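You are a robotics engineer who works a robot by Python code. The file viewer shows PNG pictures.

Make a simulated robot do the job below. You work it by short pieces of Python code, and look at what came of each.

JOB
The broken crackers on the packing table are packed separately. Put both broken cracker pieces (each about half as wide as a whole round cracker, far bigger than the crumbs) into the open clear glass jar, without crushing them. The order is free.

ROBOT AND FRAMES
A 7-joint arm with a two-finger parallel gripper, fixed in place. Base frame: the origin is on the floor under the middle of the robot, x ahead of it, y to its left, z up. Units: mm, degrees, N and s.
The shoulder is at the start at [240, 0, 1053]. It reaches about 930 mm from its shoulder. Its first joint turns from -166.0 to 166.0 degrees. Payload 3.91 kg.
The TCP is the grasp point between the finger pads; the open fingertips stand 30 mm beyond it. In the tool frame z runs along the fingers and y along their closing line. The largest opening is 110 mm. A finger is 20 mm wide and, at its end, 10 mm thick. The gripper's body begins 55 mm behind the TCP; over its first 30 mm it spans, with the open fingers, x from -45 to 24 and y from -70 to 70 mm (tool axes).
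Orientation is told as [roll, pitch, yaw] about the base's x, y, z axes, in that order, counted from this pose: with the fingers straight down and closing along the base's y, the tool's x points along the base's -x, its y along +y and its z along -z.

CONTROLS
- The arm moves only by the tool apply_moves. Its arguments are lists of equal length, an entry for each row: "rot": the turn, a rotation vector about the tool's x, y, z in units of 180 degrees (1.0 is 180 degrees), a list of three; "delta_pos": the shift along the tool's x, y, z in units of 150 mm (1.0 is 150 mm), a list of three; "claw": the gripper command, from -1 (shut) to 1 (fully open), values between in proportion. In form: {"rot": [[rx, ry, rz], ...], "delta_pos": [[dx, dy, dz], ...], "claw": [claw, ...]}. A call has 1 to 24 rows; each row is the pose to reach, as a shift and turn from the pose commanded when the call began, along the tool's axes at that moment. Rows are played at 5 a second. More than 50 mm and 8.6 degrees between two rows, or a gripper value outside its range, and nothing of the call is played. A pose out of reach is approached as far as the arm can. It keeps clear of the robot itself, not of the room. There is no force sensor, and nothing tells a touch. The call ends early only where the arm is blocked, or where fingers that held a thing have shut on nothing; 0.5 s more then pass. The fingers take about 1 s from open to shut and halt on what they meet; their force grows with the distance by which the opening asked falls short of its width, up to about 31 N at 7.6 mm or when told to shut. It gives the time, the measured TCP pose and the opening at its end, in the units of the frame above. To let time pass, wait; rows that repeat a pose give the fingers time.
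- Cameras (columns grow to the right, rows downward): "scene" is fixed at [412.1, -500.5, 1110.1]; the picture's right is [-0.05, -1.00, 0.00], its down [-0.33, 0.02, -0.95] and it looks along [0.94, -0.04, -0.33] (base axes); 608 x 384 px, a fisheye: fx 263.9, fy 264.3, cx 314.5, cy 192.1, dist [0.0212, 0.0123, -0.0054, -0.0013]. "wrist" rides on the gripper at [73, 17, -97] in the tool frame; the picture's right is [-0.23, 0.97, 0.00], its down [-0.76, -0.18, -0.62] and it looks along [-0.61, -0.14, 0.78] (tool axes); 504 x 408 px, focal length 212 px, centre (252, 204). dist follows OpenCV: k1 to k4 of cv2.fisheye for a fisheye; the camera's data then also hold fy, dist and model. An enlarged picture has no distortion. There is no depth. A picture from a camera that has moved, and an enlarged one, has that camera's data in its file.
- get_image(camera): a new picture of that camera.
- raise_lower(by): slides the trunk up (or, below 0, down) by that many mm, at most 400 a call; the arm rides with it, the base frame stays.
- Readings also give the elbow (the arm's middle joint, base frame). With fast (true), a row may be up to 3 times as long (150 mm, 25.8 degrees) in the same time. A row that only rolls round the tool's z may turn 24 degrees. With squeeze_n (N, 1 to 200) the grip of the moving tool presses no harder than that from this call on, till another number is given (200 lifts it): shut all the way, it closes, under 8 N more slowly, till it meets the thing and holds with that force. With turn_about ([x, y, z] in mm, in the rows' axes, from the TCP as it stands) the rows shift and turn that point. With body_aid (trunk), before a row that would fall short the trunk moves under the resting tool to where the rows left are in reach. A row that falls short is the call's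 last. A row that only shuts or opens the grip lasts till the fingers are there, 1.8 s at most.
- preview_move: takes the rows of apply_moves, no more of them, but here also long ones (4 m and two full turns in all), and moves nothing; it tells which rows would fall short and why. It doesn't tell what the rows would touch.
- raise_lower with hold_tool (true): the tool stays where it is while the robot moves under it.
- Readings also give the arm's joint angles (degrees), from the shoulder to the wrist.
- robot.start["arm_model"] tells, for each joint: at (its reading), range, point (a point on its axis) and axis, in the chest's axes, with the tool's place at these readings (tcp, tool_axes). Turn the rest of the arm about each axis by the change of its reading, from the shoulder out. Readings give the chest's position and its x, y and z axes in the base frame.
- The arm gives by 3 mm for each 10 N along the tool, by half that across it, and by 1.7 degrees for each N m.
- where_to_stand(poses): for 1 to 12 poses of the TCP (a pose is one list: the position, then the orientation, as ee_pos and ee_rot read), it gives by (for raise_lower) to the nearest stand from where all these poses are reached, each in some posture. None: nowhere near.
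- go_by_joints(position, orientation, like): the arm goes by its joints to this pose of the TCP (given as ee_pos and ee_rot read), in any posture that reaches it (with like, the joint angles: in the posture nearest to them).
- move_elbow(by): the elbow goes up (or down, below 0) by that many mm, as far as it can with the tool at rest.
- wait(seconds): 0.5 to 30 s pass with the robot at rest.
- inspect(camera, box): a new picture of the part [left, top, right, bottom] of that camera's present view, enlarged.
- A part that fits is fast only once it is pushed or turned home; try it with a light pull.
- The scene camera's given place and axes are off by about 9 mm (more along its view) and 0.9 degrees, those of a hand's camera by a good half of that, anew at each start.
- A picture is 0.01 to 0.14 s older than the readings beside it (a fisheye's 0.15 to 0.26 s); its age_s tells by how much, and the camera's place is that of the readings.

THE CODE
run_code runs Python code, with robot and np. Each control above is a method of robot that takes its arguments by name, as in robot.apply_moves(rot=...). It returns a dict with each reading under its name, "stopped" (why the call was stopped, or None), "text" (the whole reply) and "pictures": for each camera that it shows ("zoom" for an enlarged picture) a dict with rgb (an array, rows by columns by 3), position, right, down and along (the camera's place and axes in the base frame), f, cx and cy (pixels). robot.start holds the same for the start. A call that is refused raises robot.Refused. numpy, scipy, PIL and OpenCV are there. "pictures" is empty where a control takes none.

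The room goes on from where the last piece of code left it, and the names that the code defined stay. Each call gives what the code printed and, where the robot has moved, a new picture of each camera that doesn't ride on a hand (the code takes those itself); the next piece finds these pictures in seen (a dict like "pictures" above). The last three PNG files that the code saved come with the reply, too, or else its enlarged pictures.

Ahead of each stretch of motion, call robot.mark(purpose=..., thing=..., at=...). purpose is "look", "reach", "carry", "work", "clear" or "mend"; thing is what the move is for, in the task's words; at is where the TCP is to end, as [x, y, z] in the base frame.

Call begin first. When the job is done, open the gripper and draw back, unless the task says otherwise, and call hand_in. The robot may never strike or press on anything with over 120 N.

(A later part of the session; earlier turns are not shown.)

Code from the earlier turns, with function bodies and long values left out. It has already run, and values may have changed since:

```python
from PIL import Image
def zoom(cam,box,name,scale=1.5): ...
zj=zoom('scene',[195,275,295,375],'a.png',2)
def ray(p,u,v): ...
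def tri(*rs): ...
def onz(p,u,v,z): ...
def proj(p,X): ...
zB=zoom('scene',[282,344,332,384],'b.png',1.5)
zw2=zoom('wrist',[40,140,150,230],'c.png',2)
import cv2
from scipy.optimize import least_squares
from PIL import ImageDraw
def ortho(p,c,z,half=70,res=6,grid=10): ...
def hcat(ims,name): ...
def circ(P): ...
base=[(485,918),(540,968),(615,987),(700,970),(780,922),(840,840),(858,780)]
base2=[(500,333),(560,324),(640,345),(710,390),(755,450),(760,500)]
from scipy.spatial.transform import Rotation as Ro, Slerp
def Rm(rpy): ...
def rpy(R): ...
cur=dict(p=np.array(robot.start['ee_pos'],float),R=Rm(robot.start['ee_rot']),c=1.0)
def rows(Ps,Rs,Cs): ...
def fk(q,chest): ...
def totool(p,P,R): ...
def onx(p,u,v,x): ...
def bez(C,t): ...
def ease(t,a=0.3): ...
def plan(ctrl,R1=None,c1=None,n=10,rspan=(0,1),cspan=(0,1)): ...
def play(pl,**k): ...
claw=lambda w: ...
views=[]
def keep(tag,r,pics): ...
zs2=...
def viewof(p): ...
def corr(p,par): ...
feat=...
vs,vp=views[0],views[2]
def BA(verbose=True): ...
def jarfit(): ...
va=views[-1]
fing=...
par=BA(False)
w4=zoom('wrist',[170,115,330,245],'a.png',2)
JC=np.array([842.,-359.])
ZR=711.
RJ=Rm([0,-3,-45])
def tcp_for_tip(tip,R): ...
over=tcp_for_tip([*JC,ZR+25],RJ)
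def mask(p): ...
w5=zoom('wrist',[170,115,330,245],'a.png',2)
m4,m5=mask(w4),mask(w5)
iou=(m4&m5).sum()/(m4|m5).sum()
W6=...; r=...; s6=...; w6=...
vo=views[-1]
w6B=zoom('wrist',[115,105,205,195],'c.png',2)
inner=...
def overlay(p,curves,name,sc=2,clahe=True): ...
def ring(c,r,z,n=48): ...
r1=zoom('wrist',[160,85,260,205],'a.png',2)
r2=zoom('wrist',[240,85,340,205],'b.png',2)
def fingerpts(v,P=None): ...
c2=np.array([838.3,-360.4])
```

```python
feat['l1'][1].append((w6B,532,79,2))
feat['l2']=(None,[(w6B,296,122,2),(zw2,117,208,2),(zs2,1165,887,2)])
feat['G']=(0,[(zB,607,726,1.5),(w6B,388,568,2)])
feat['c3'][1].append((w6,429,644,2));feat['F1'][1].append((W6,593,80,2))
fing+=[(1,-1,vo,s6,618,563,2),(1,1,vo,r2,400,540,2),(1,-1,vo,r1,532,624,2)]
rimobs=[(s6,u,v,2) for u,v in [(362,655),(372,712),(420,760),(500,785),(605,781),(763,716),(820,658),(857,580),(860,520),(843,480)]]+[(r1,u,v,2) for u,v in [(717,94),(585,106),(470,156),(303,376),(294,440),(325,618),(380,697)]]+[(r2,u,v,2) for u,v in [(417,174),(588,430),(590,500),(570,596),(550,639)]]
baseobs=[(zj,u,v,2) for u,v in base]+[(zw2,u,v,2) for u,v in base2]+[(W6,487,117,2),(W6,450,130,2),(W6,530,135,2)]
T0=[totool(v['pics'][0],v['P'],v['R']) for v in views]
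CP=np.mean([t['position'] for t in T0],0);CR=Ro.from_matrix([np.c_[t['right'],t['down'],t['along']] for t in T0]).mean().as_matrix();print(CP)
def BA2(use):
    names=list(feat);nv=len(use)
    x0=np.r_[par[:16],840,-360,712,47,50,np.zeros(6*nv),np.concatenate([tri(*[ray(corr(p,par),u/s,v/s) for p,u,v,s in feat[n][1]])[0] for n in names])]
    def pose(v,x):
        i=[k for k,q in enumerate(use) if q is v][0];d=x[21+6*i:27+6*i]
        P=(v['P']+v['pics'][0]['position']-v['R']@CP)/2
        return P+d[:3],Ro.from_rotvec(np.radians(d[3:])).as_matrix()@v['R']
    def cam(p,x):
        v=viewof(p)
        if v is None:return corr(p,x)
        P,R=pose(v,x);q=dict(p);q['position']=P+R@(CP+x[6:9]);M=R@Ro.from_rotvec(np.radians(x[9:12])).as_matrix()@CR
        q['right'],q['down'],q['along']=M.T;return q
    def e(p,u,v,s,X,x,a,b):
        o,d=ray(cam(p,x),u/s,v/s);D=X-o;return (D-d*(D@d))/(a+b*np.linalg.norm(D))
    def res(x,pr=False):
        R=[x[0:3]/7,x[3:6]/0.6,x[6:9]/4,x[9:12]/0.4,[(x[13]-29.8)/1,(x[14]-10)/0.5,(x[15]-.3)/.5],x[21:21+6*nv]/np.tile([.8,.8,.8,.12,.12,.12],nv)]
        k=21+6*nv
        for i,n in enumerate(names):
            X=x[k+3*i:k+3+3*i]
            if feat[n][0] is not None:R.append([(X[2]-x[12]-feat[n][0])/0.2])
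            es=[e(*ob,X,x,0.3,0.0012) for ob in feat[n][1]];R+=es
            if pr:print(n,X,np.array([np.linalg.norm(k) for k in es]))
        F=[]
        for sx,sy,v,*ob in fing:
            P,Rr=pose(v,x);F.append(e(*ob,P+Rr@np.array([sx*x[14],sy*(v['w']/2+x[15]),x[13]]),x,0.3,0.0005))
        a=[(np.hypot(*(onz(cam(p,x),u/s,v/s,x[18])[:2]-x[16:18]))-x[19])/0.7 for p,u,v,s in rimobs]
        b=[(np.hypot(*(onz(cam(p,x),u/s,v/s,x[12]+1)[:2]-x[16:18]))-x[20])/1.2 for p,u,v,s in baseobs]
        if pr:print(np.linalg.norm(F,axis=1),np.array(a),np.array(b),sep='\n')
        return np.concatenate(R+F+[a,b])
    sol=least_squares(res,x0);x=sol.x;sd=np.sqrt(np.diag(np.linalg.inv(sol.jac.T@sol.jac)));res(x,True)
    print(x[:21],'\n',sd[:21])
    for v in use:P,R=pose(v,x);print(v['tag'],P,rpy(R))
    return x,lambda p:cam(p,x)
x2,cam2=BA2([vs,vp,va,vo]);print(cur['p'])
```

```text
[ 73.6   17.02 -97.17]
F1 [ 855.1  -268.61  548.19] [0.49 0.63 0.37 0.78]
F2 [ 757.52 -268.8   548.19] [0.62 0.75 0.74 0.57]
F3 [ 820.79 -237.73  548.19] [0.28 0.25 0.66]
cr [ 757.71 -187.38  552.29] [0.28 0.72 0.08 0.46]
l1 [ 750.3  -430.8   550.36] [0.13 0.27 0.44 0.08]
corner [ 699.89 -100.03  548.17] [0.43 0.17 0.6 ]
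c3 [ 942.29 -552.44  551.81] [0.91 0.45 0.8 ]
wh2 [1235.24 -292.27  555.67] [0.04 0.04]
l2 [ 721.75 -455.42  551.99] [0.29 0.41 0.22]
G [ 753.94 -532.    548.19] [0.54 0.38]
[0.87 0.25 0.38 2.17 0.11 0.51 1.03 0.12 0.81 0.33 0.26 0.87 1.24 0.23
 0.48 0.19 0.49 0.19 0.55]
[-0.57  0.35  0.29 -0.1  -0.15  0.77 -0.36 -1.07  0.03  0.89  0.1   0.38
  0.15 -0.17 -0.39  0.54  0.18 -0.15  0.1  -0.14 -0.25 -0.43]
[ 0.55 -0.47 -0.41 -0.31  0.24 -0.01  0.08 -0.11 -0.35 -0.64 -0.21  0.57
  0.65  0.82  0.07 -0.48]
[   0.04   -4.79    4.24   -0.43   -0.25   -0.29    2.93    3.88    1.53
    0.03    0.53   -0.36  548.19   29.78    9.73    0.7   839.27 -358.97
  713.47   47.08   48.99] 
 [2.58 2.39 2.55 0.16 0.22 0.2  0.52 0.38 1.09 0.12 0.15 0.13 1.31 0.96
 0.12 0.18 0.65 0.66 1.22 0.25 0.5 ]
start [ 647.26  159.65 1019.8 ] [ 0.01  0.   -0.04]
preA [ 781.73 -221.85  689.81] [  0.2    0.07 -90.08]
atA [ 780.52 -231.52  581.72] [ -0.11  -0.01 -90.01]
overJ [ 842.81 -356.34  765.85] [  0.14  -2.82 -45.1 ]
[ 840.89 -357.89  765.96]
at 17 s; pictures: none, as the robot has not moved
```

```python
par=x2[:16];ZR=713.5;JT=np.array([839.,-360.5])
inj=tcp_for_tip([*JT,ZR-72],RJ)
robot.mark(purpose='carry',thing='broken cracker piece',at=inj.round().tolist())
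r=play(plan([inj+[0,0,85],inj+[0,0,60],inj],RJ,n=10))
w7=zoom('wrist',[110,60,400,295],'a.png',2);keep('inJ',r,[w7])
s7=zoom('scene',[195,275,295,375],'b.png',2)
```

```text
clock: 19.5
ee_pos: [840.8, -359.8, 671.9]
ee_rot: [0.1, -2.8, -45.2]
grip_width: 40.1
joint angles: [53.7, 94.1, -96.0, 46.1, -84.6, 86.2, -142.6]
elbow: [481.9, -270.0, 882.5]
joints allow a turn about the tool's z of: [310.0, -30.0]
trunk travel left (down, up): [-373.0, 309.0]
chest position: [140.6, 0.3, 858.1]
chest axes: [[1.0, 0.0, 0.0], [0.0, 1.0, 0.0], [0.0, 0.0, 1.0]]
a.png (408, 504, 3) {'position': array([ 798.3, -292. ,  764.4]), 'right': array([0.85, 0.53, 0.01]), 'down': array([ 0.39, -0.64,  0.66]), 'along': array([ 0.36, -0.56, -0.75]), 'f': 368.8, 'cx': 246.8, 'cy': 250.0, 'age_s': 0.046}
b.png (608, 608, 3) {'position': array([ 412.1, -500.5, 1110.1]), 'right': array([-0.05, -1.  ,  0.  ]), 'down': array([-0.33,  0.02, -0.95]), 'along': array([ 0.94, -0.04, -0.33]), 'f': 1086.5, 'cx': 659.6, 'cy': -352.3, 'age_s': 0.215}
at 19 s; pictures: scene, a.png, b.png
```

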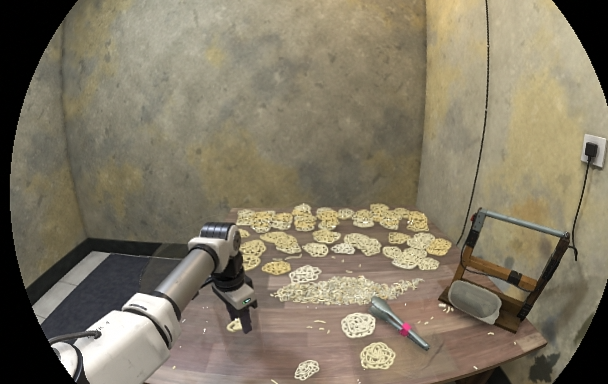

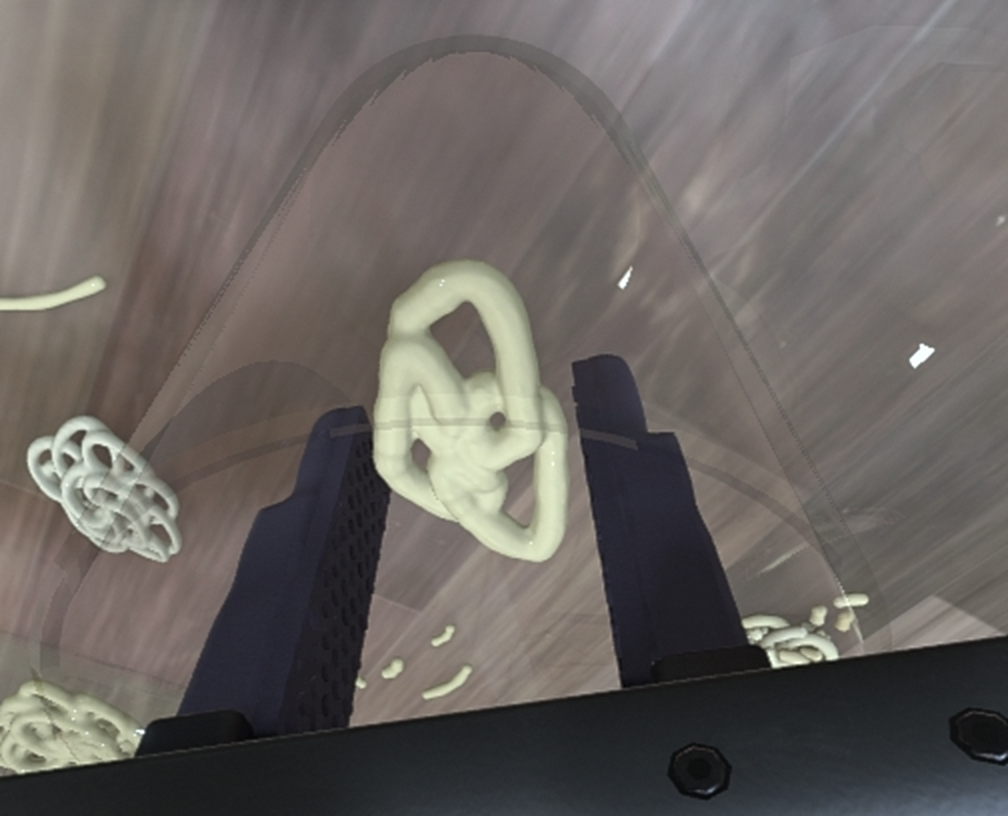

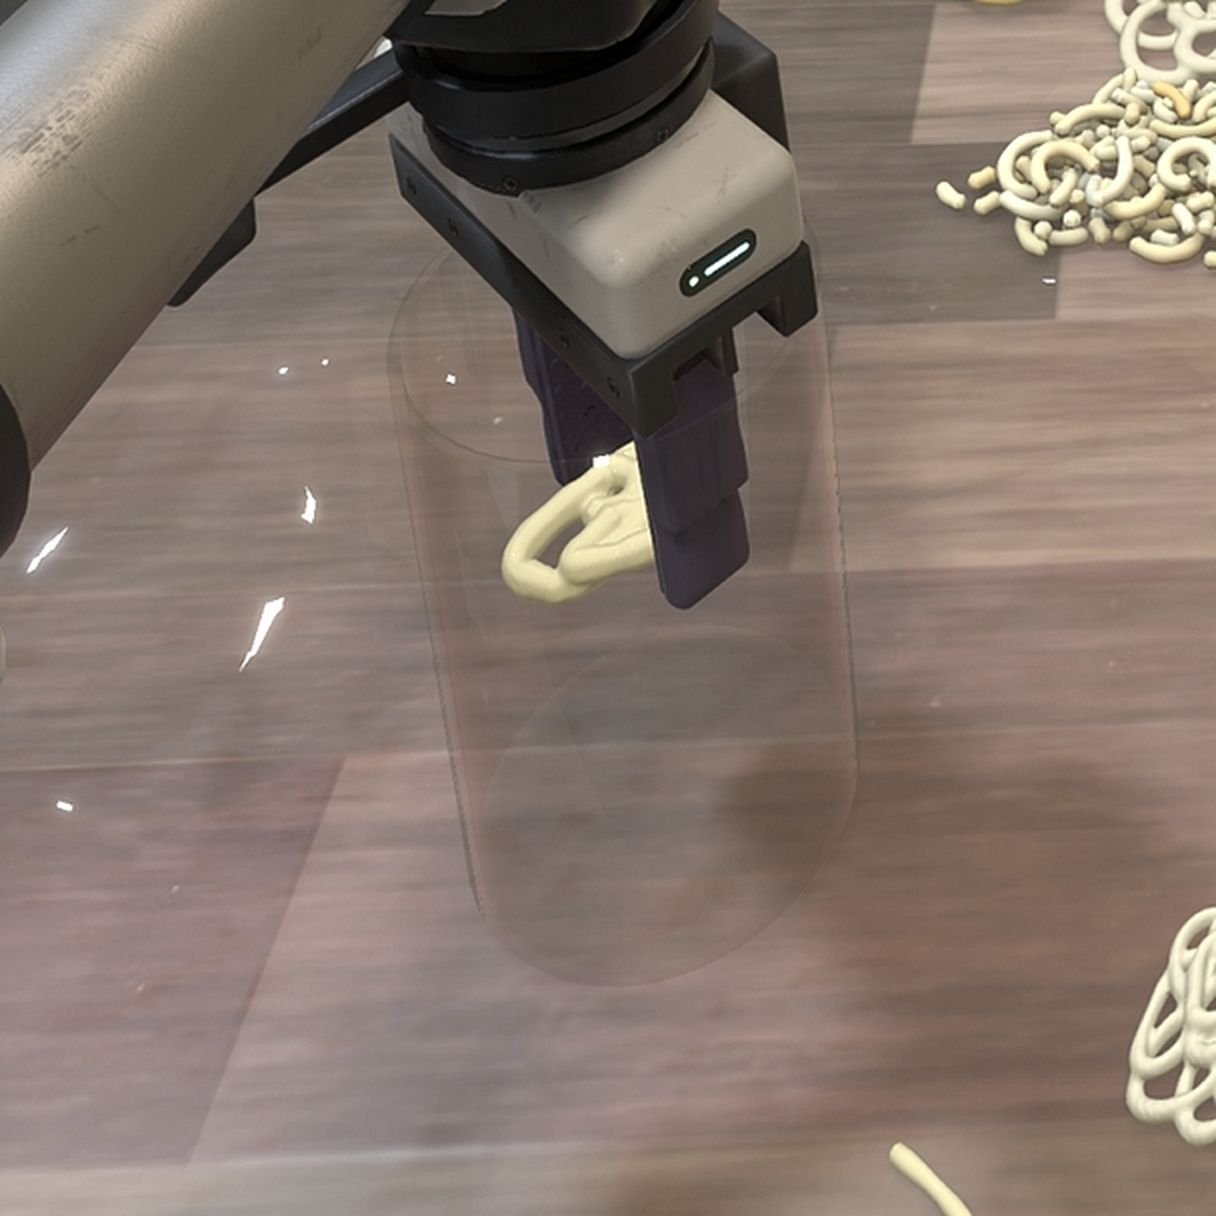

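```python
robot.mark(purpose='clear',thing='broken cracker piece',at=cur['p'].round().tolist())
r=play(([cur['p']],[cur['R']],[claw(47)]))
w8=zoom('wrist',[110,60,400,295],'a.png',2);keep('relJ',r,[w8])
s8=zoom('scene',[195,275,295,375],'b.png',2)
w8B=zoom('wrist',[105,165,185,235],'c.png',2);views[-1]['pics'].append(w8B)
```

```text
clock: 20.0
ee_pos: [840.8, -359.8, 671.9]
ee_rot: [0.1, -2.8, -45.2]
grip_width: 47.1
joint angles: [53.7, 94.1, -96.0, 46.1, -84.6, 86.2, -142.6]
elbow: [481.9, -270.0, 882.5]
joints allow a turn about the tool's z of: [310.0, -30.0]
trunk travel left (down, up): [-373.0, 309.0]
chest position: [140.6, 0.3, 858.1]
chest axes: [[1.0, 0.0, 0.0], [0.0, 1.0, 0.0], [0.0, 0.0, 1.0]]
a.png (408, 504, 3) {'position': array([ 798.2, -292. ,  764.3]), 'right': array([0.85, 0.53, 0.01]), 'down': array([ 0.39, -0.64,  0.66]), 'along': array([ 0.36, -0.56, -0.75]), 'f': 368.8, 'cx': 246.8, 'cy': 250.0, 'age_s': 0.028}
b.png (608, 608, 3) {'position': array([ 412.1, -500.5, 1110.1]), 'right': array([-0.05, -1.  ,  0.  ]), 'down': array([-0.33,  0.02, -0.95]), 'along': array([ 0.94, -0.04, -0.33]), 'f': 1086.5, 'cx': 659.6, 'cy': -352.3, 'age_s': 0.197}
c.png (408, 504, 3) {'position': array([ 798.2, -292. ,  764.3]), 'right': array([0.85, 0.53, 0.01]), 'down': array([ 0.39, -0.64,  0.66]), 'along': array([ 0.36, -0.56, -0.75]), 'f': 1238.1, 'cx': 875.7, 'cy': 227.3, 'age_s': 0.028}
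at 20 s; pictures: scene, a.png, b.png, c.png
```

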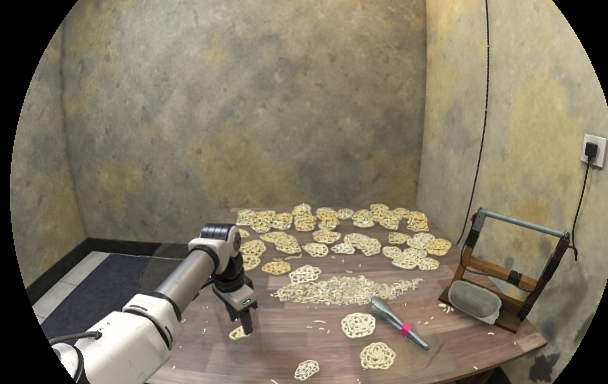

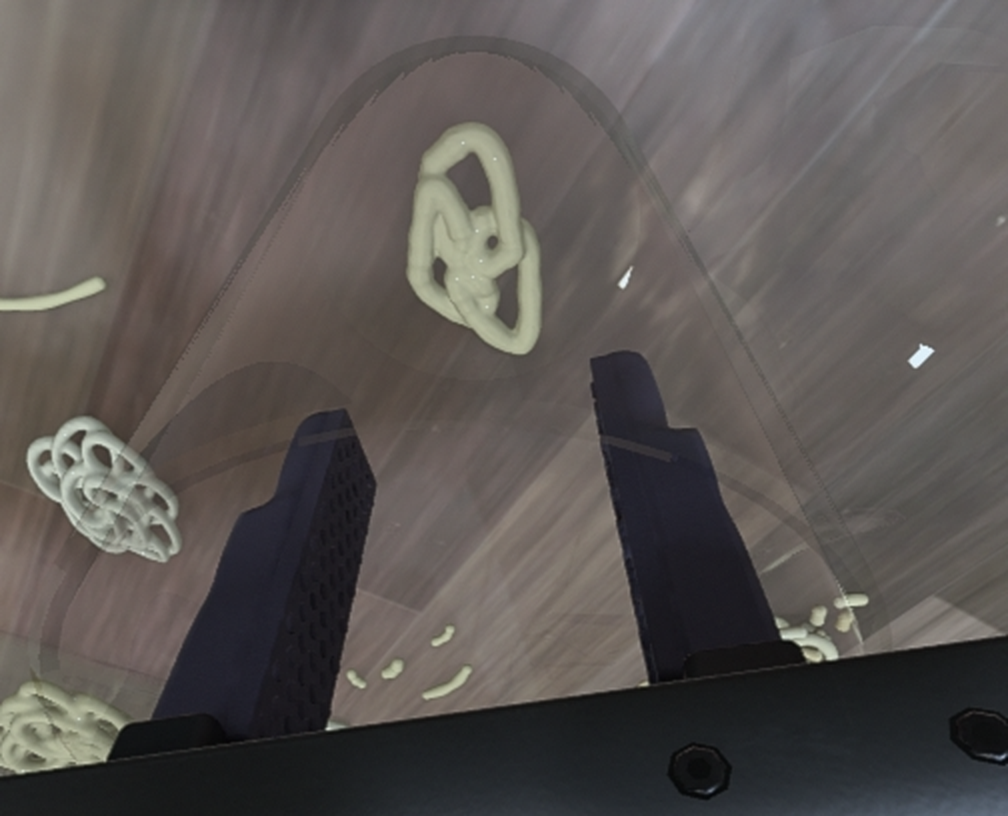

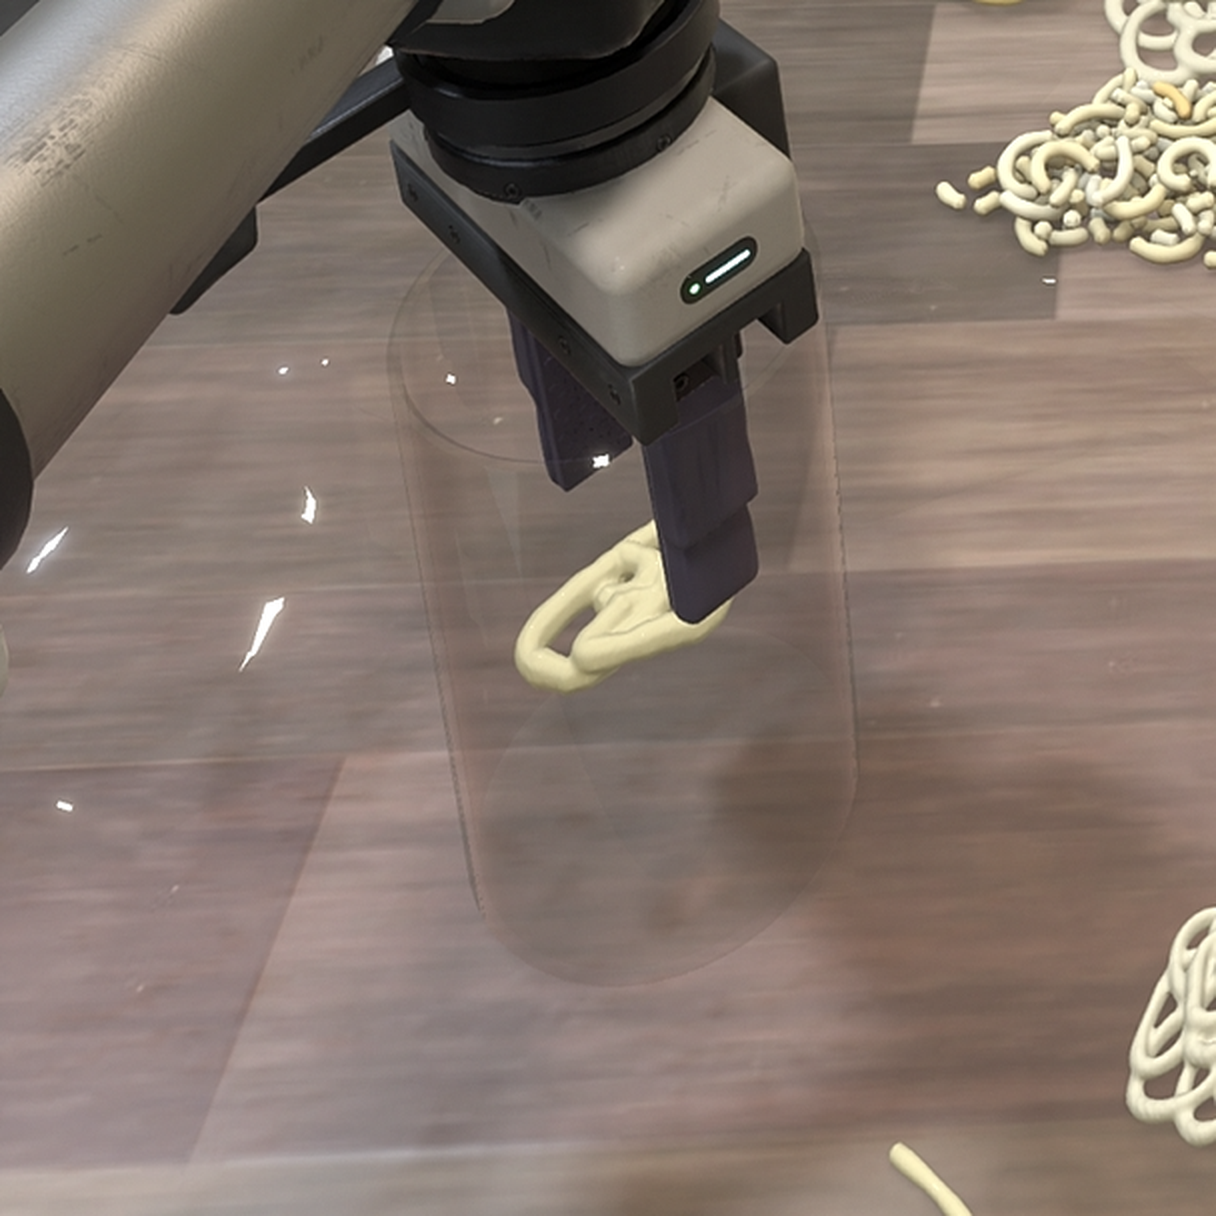

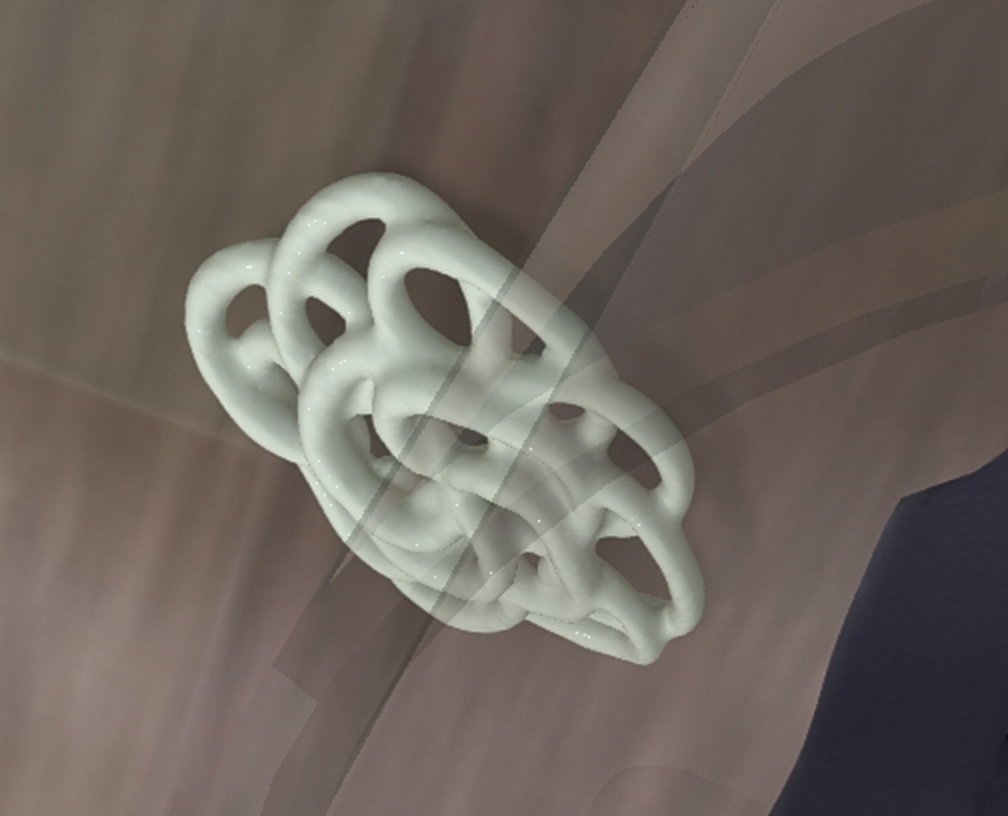

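```python
ims=[]
for z in (556,561):
    ims.append([ortho(q,(776,-510),z,45,5.5) for q in (cam2(zB),cam2(w6B),corr(w8B,par))])
hcat(ims[0],'a.png');hcat(ims[1],'b.png')
# visual hull of piece B
g=np.mgrid[735:815:1.,-550:-470:1.,549:580:1.].reshape(3,-1).T
ok=np.ones(len(g),bool)
from scipy import ndimage as ndi
for q in (cam2(zB),cam2(w6B),cam2(zw2),corr(w8B,par)):
    a=q['rgb'].astype(int);m=(a[...,1]>=a[...,0]-4)&(a[...,1]>115)
    lab,n=ndi.label(m);uv=proj(q,[776,-510,562.]);best=max(range(1,n+1),key=lambda k:(lab[max(0,int(uv[1])-30):int(uv[1])+30,max(0,int(uv[0])-30):int(uv[0])+30]==k).sum())
    h=cv2.convexHull(np.argwhere(lab==best)[:,::-1].astype(np.int32));M=np.zeros(m.shape,np.uint8);cv2.fillConvexPoly(M,h,1)
    uv=proj(q,g).astype(int);uv[:,0]=uv[:,0].clip(0,m.shape[1]-1);uv[:,1]=uv[:,1].clip(0,m.shape[0]-1);ok&=M[uv[:,1],uv[:,0]]>0
H=g[ok];print(H.min(0),H.max(0),H.mean(0))
for yaw in range(-55,-20,5):
    a=np.radians(yaw);ex=np.array([np.cos(a),np.sin(a)]);ey=np.array([-np.sin(a),np.cos(a)]);u=H[:,:2]@ex;v=H[:,:2]@ey
    print(yaw,np.ptp(u).round(1),np.ptp(v).round(1),ex*(u.max()+u.min())/2+ey*(v.max()+v.min())/2,H[v.argmax()],H[v.argmin()])
s8=zoom('scene',[195,275,295,375],'c.png',1.5)
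```

```text
[ 770. -513.  549.] [ 787. -512.  573.] [ 778.55 -512.55  560.56]
-55 10.6 13.4 [ 778.5 -512.5] [ 787. -513.  549.] [ 770. -512.  573.]
-50 11.7 12.4 [ 778.5 -512.5] [ 787. -513.  549.] [ 770. -512.  573.]
-45 12.7 11.3 [ 778.5 -512.5] [ 786. -512.  549.] [ 771. -513.  571.]
-40 13.7 10.4 [ 778.5 -512.5] [ 786. -512.  549.] [ 771. -513.  571.]
-35 14.5 9.4 [ 778.5 -512.5] [ 786. -512.  549.] [ 771. -513.  571.]
-30 15.2 8.4 [ 778.5 -512.5] [ 786. -512.  549.] [ 771. -513.  571.]
-25 15.8 7.2 [ 778.5 -512.5] [ 786. -512.  549.] [ 771. -513.  571.]
c.png (608, 608, 3) {'position': array([ 412.1, -500.5, 1110.1]), 'right': array([-0.05, -1.  ,  0.  ]), 'down': array([-0.33,  0.02, -0.95]), 'along': array([ 0.94, -0.04, -0.33]), 'f': 1086.5, 'cx': 659.6, 'cy': -352.3, 'age_s': 0.197}
at 20 s; pictures: a.png, b.png, c.png
```

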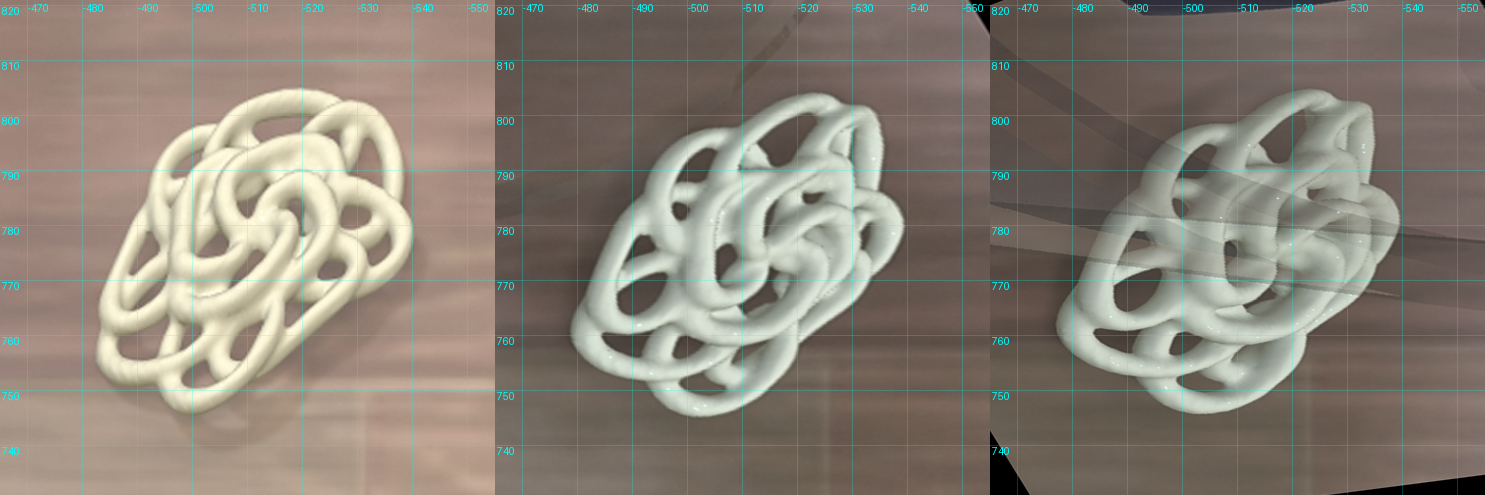

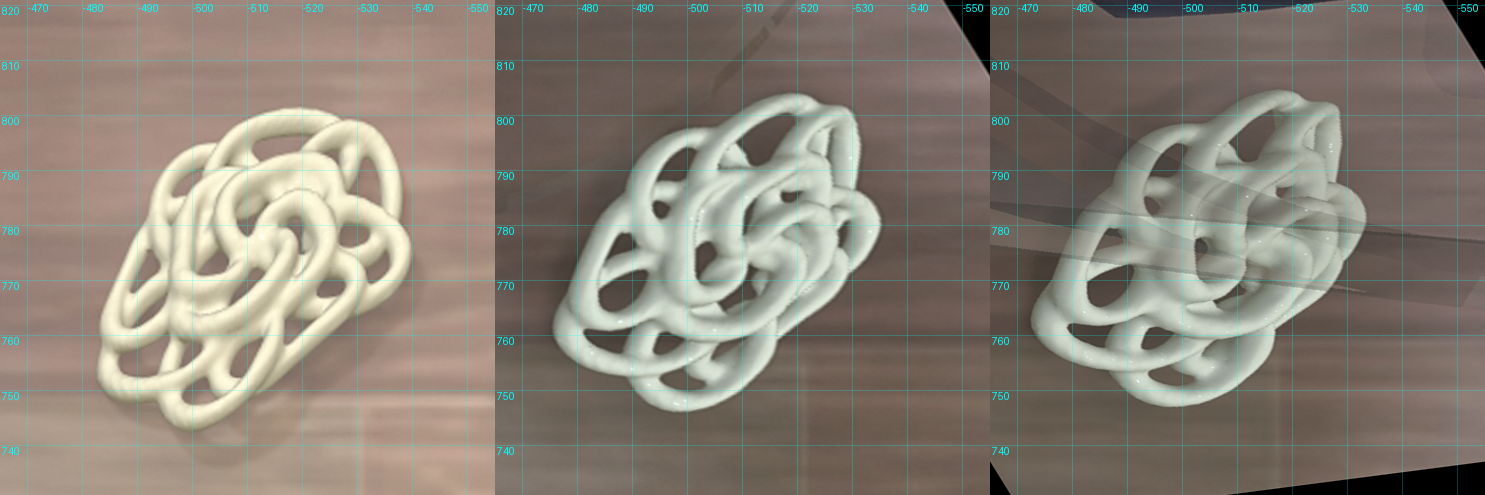

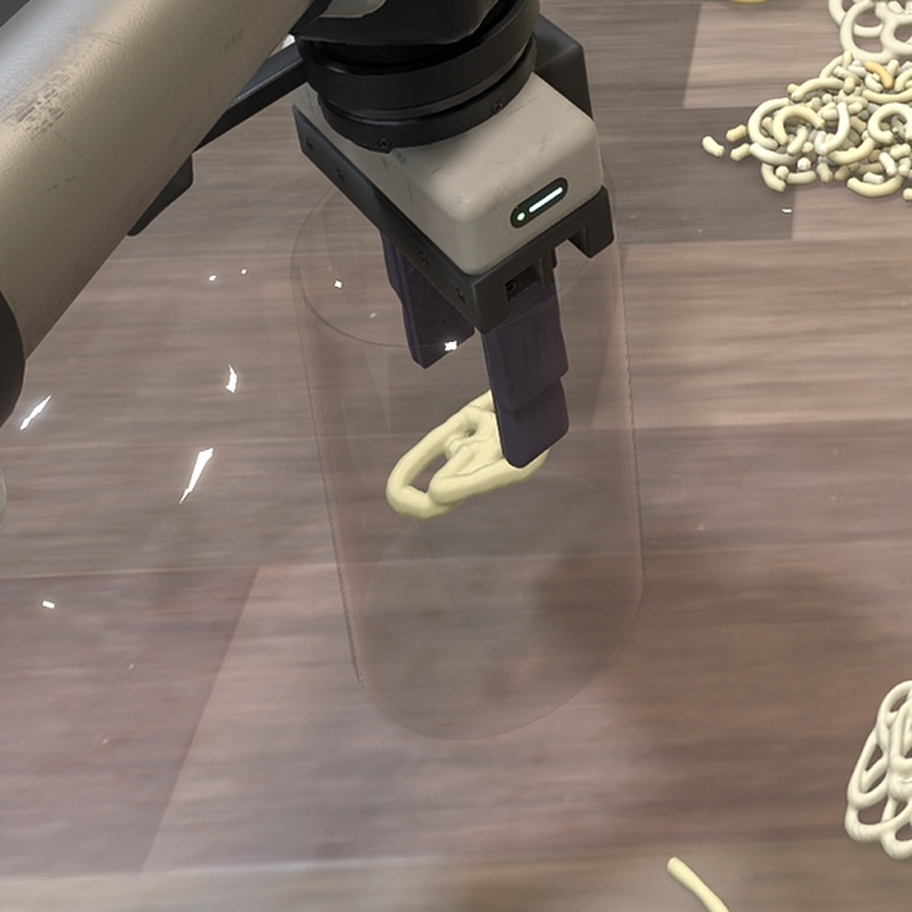

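```python
OFF=np.array([2.0,0.3,-0.3])   # measured minus commanded
up=inj+[0,0,97]
robot.mark(purpose='clear',thing='glass jar',at=up.round().tolist())
r=play(plan([up],n=7))
RB=Rm([0,-13,-50])
gB=tcp_for_tip([777.8,-509.8,553.5],RB)-OFF
robot.mark(purpose='reach',thing='second broken cracker piece',at=gB.round().tolist())
pl=plan([[790,-470,790],gB+[-8,8,190],gB+[-6,7,80],gB],RB,claw(60),n=18,rspan=(0,0.5),cspan=(0.1,0.6))
def clearance(p,R,w):
    X=[[sx*11,sy*(w/2+15),z] for sx in(-1,1) for sy in(-1,1) for z in range(-50,31,10)]+[[x,y,z] for x in(-45,24) for y in(-70,0,70) for z in(-55,-85)]+[[x,y,-85] for x in(60,95) for y in(-10,45)]+[[sx*36,0,38] for sx in (-1,1)]
    X=p+np.array(X)@R.T;dr=np.hypot(*(X[:,:2]-x2[16:18]).T)-50;dz=X[:,2]-ZR
    return np.hypot(dr.clip(0),dz.clip(0)).min()
cl=[clearance(p,R,60) for p,R,c in zip(*pl)];print(np.array(cl))
pv=robot.preview_move(**rows(*pl))['text'];print(pv)
assert min(cl)>12 and 'every row' in pv
r=play(pl)
w9=zoom('wrist',[170,115,330,245],'a.png',2);keep('atB',r,[w9])
s9=zoom('scene',[210,280,340,384],'b.png',2)
```

```text
clock: 21.9
ee_pos: [839.3, -358.9, 769.1]
ee_rot: [0.1, -2.8, -45.2]
grip_width: 47.1
joint angles: [51.9, 101.3, -93.1, 41.8, -81.7, 93.9, -144.8]
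elbow: [486.1, -258.0, 927.3]
joints allow a turn about the tool's z of: [320.0, -20.0]
trunk travel left (down, up): [-373.0, 309.0]
chest position: [140.6, 0.3, 858.1]
chest axes: [[1.0, 0.0, 0.0], [0.0, 1.0, 0.0], [0.0, 0.0, 1.0]]
[15.44 16.33 17.68 19.15 20.53 29.82 27.03 34.9  46.63 51.22 34.16 28.26
 28.21 28.84 29.36 29.71 29.93 30.01]
every row is in reach
clock: 25.8
ee_pos: [772.2, -507.0, 582.8]
ee_rot: [0.2, -12.9, -50.2]
grip_width: 60.0
joint angles: [65.1, 87.0, -99.5, 44.1, -91.7, 70.0, -149.3]
elbow: [424.3, -312.2, 834.5]
joints allow a turn about the tool's z of: [320.0, -20.0]
trunk travel left (down, up): [-373.0, 309.0]
chest position: [140.7, 0.3, 858.1]
chest axes: [[1.0, 0.0, -0.0001], [0.0, 1.0, 0.0], [0.0001, 0.0, 1.0]]
a.png (408, 504, 3) {'position': array([ 726.3, -426. ,  660.9]), 'right': array([0.89, 0.45, 0.06]), 'down': array([ 0.25, -0.58,  0.78]), 'along': array([ 0.38, -0.68, -0.63]), 'f': 666.7, 'cx': 258.3, 'cy': 279.3, 'age_s': 0.014}
b.png (608, 608, 3) {'position': array([ 412.1, -500.5, 1110.1]), 'right': array([-0.05, -1.  ,  0.  ]), 'down': array([-0.33,  0.02, -0.95]), 'along': array([ 0.94, -0.04, -0.33]), 'f': 977.8, 'cx': 494.1, 'cy': -318.4, 'age_s': 0.216}
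at 26 s; pictures: scene, a.png, b.png
```

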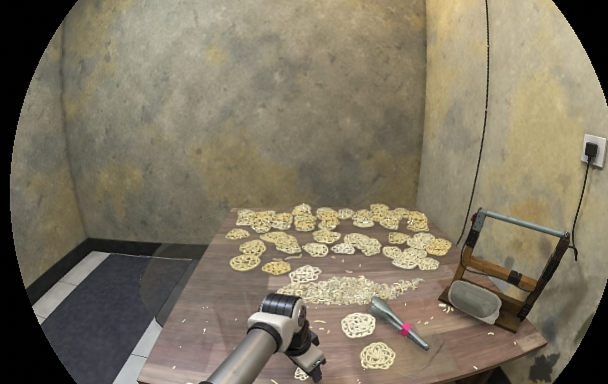

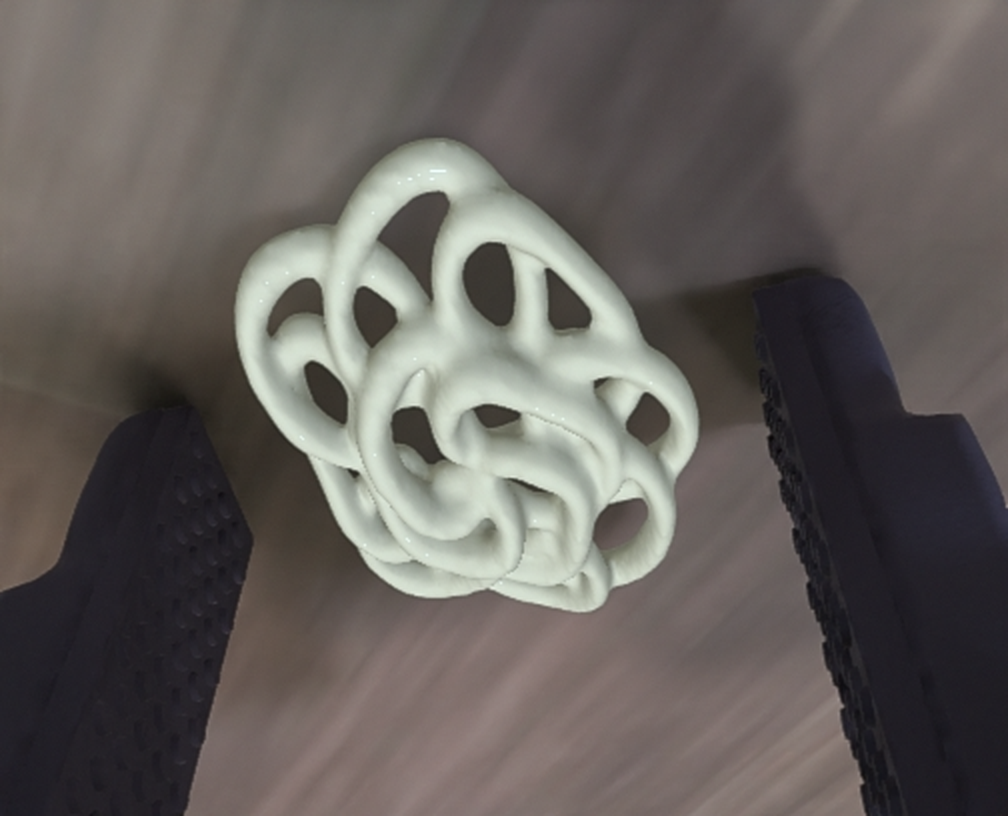

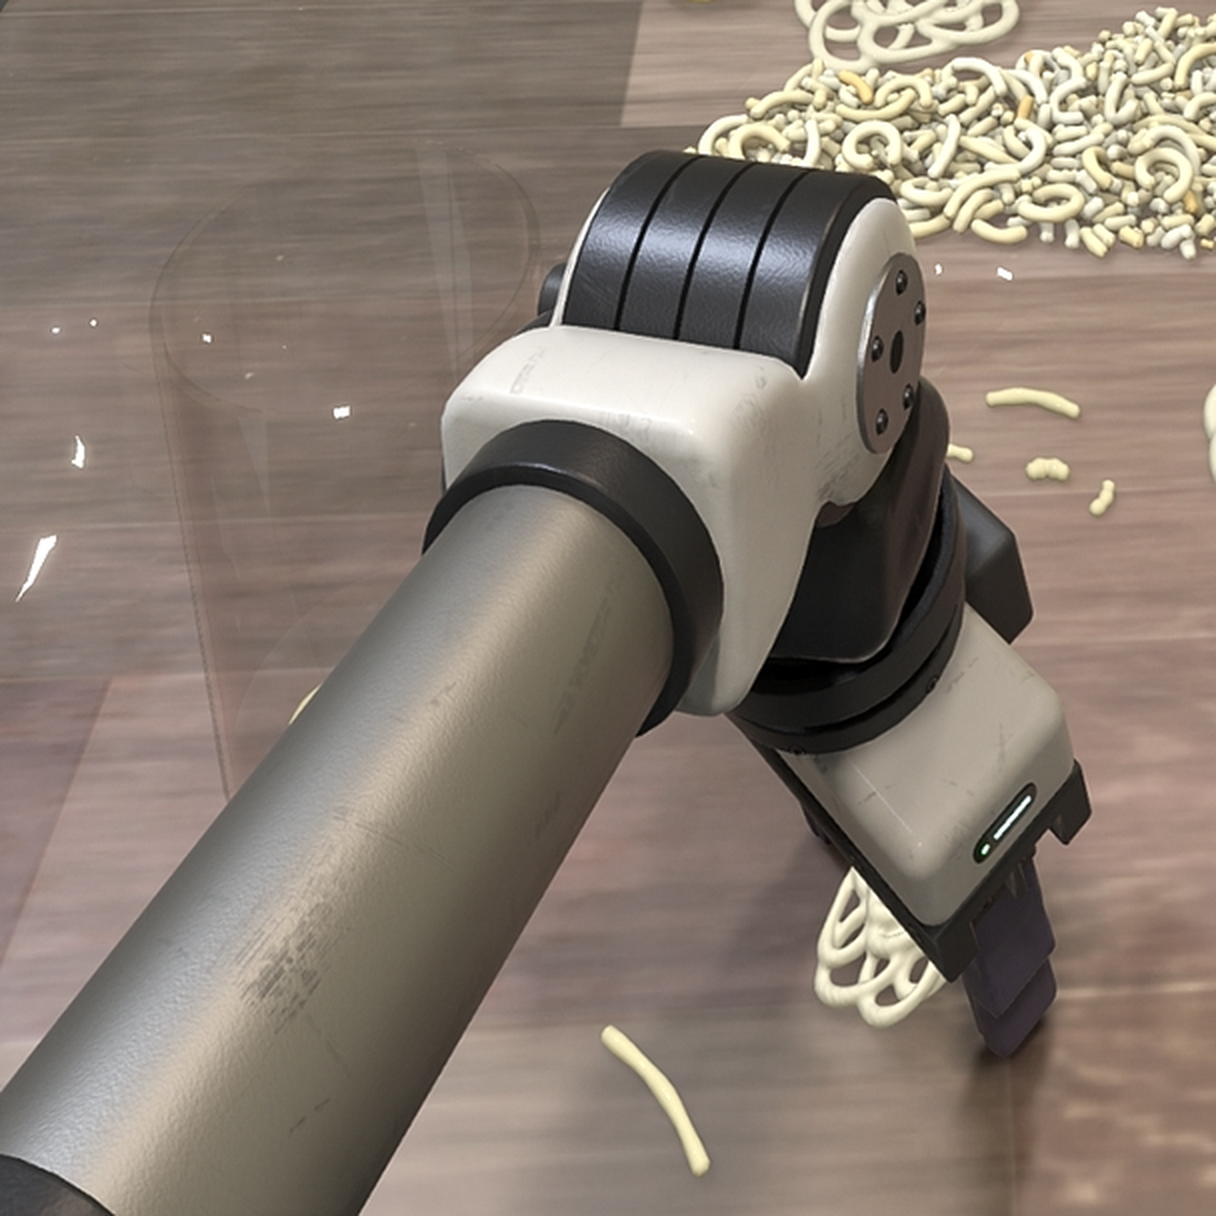

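```python
P=cur['p']+[0,0,-1.2]
robot.mark(purpose='reach',thing='second broken cracker piece',at=P.round().tolist())
r=play(([P]*7,[cur['R']]*7,[-1]*7),squeeze_n=4)
w10=zoom('wrist',[170,115,330,245],'a.png',2);keep('gripB',r,[w10])
RJ2=Rm([0,-3,-50])
JT2=np.array([839.3+0.8,-359-0.9])-OFF[:2]
over2=tcp_for_tip([*JT2,ZR+30],RJ2)
if 36<r['grip_width']<50:
    robot.mark(purpose='carry',thing='second broken cracker piece',at=over2.round().tolist())
    r=play(plan([cur['p']+[0,0,30]],n=4))
    w11=zoom('wrist',[170,115,330,245],'b.png',2);keep('liftB',r,[w11])
```

```text
clock: 28.0
ee_pos: [773.1, -505.0, 581.9]
ee_rot: [0.2, -13.0, -50.2]
grip_width: 44.5
joint angles: [65.1, 87.0, -99.5, 44.3, -91.8, 69.9, -149.1]
elbow: [424.3, -312.2, 834.5]
joints allow a turn about the tool's z of: [320.0, -20.0]
trunk travel left (down, up): [-373.0, 309.0]
chest position: [140.6, 0.3, 858.1]
chest axes: [[1.0, 0.0, 0.0], [0.0, 1.0, 0.0], [0.0, 0.0, 1.0]]
a.png (408, 504, 3) {'position': array([ 725. , -423.3,  660.8]), 'right': array([0.89, 0.45, 0.05]), 'down': array([ 0.25, -0.58,  0.78]), 'along': array([ 0.38, -0.68, -0.63]), 'f': 666.7, 'cx': 258.3, 'cy': 279.3, 'age_s': 0.042}
clock: 29.3
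ee_pos: [770.7, -504.6, 612.1]
ee_rot: [0.2, -13.0, -50.2]
grip_width: 44.5
joint angles: [66.1, 89.6, -98.7, 46.5, -90.9, 72.3, -148.4]
elbow: [417.8, -317.1, 851.3]
joints allow a turn about the tool's z of: [320.0, -20.0]
trunk travel left (down, up): [-373.0, 309.0]
chest position: [140.6, 0.3, 858.1]
chest axes: [[1.0, 0.0, 0.0], [0.0, 1.0, 0.0], [0.0, 0.0, 1.0]]
b.png (408, 504, 3) {'position': array([ 726.5, -420.9,  691.7]), 'right': array([0.89, 0.45, 0.05]), 'down': array([ 0.25, -0.58,  0.78]), 'along': array([ 0.38, -0.68, -0.63]), 'f': 666.7, 'cx': 258.3, 'cy': 279.3, 'age_s': 0.022}
at 29 s; pictures: scene, a.png, b.png
```

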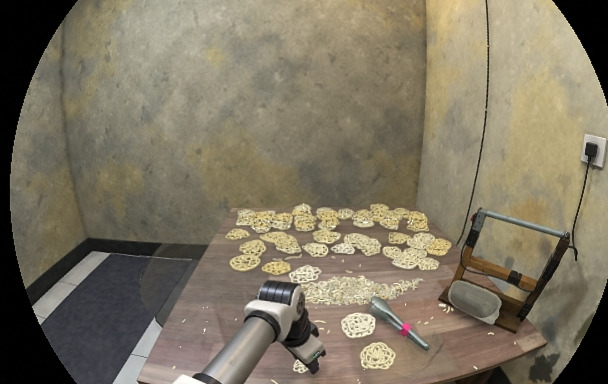

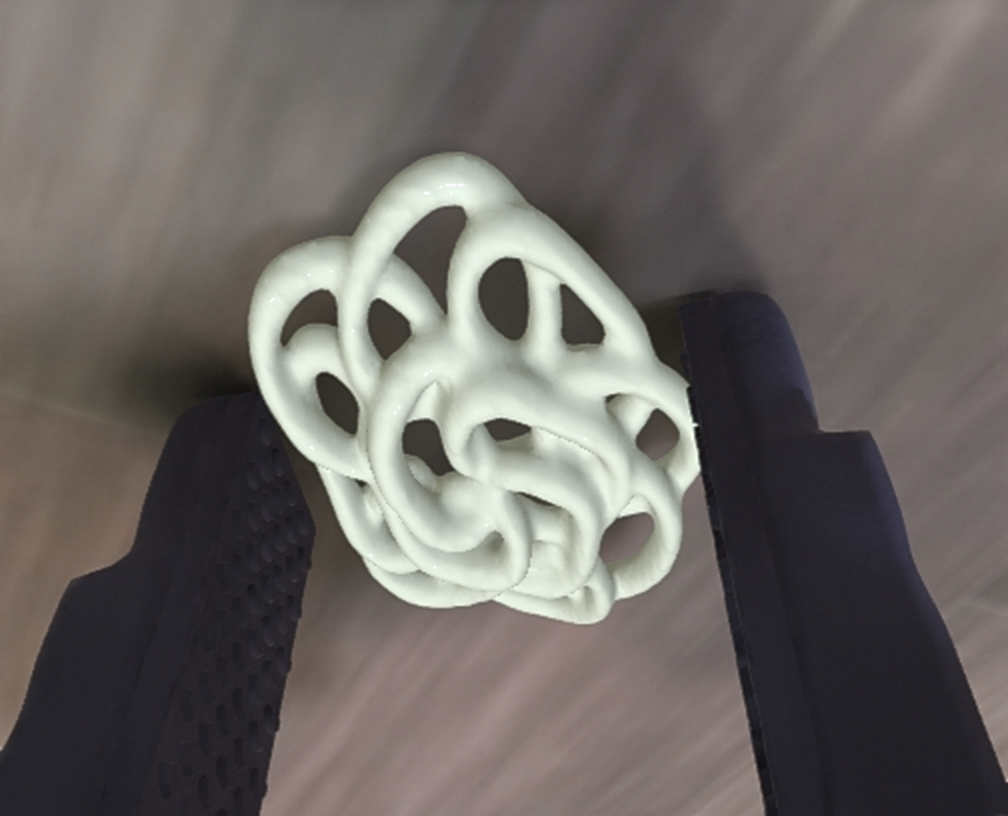

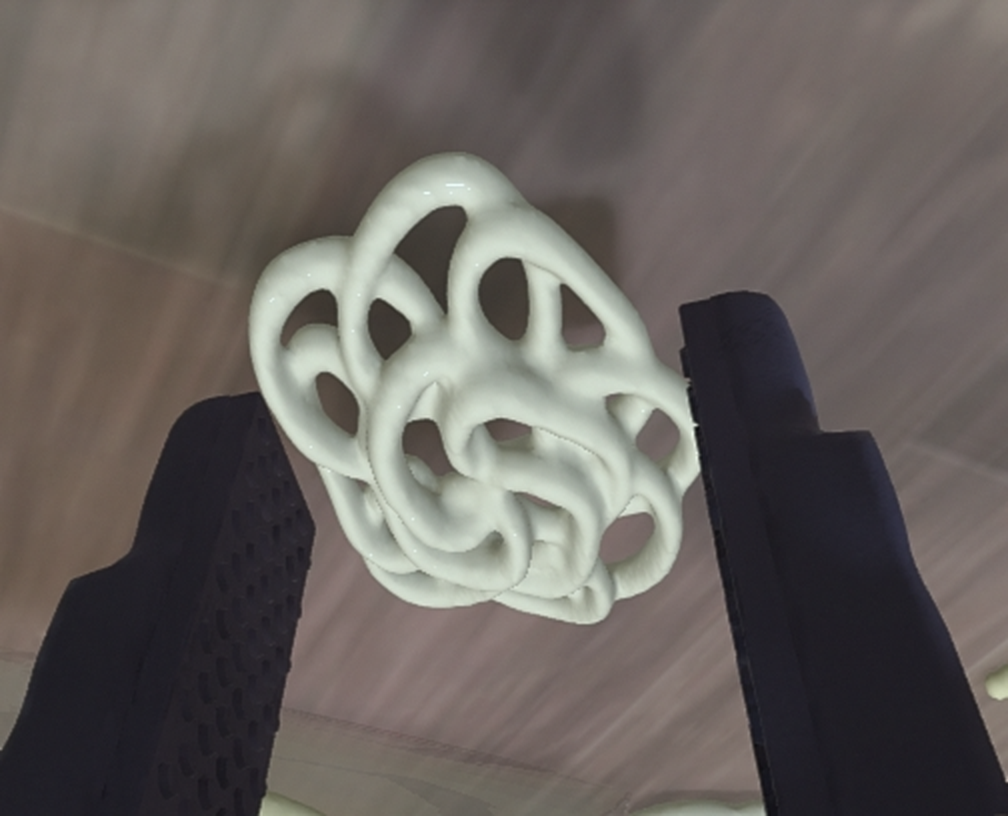

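```python
robot.mark(purpose='carry',thing='second broken cracker piece',at=over2.round().tolist())
p0=cur['p']
pl=plan([p0+[-5,5,150],p0+[-3,8,185],over2+[-25,-55,10],over2],RJ2,n=16,rspan=(0.45,1))
cl=[clearance(p,R,45) for p,R,c in zip(*pl)];print(np.array(cl))
pv=robot.preview_move(**rows(*pl))['text'];print(pv)
assert min(cl)>12 and 'every row' in pv
r=play(pl)
w12=zoom('wrist',[150,85,360,255],'a.png',2);keep('overJ2',r,[w12])
s12=zoom('scene',[195,265,305,375],'b.png',2)
overlay(w12,[ring(x2[16:18],47.1,ZR)],'a.png')
v=views[-1];print(cur['p'],v['P'],w12['position']-v['R']@CP,fk(r['joint angles'],np.array(r['chest position']))[0])
```

```text
[29.98 29.88 29.68 31.51 33.85 49.72 63.82 55.58 44.52 36.74 29.24 24.8
 23.05 21.49 20.47 20.13]
every row is in reach
clock: 32.9
ee_pos: [838.6, -360.2, 773.1]
ee_rot: [0.4, -3.0, -50.0]
grip_width: 44.5
joint angles: [52.1, 101.8, -93.3, 42.0, -81.4, 94.0, -140.0]
elbow: [483.0, -256.0, 929.4]
joints allow a turn about the tool's z of: [310.0, -30.0]
trunk travel left (down, up): [-373.0, 309.0]
chest position: [140.6, 0.3, 858.1]
chest axes: [[1.0, 0.0, 0.0], [0.0, 1.0, 0.0], [0.0, 0.0, 1.0]]
a.png (408, 504, 3) {'position': array([ 801.2, -288.5,  866.7]), 'right': array([0.89, 0.45, 0.02]), 'down': array([ 0.33, -0.67,  0.66]), 'along': array([ 0.31, -0.58, -0.75]), 'f': 509.8, 'cx': 244.8, 'cy': 285.6, 'age_s': 0.046}
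b.png (608, 608, 3) {'position': array([ 412.1, -500.5, 1110.1]), 'right': array([-0.05, -1.  ,  0.  ]), 'down': array([-0.33,  0.02, -0.95]), 'along': array([ 0.94, -0.04, -0.33]), 'f': 1011.3, 'cx': 614.8, 'cy': -285.8, 'age_s': 0.215}
[ 837.09 -359.    773.46] [ 838.6 -360.2  773.1] [ 839.2  -359.21  773.4 ] [ 838.81 -359.46  772.52]
at 33 s; pictures: scene, b.png, a.png
```

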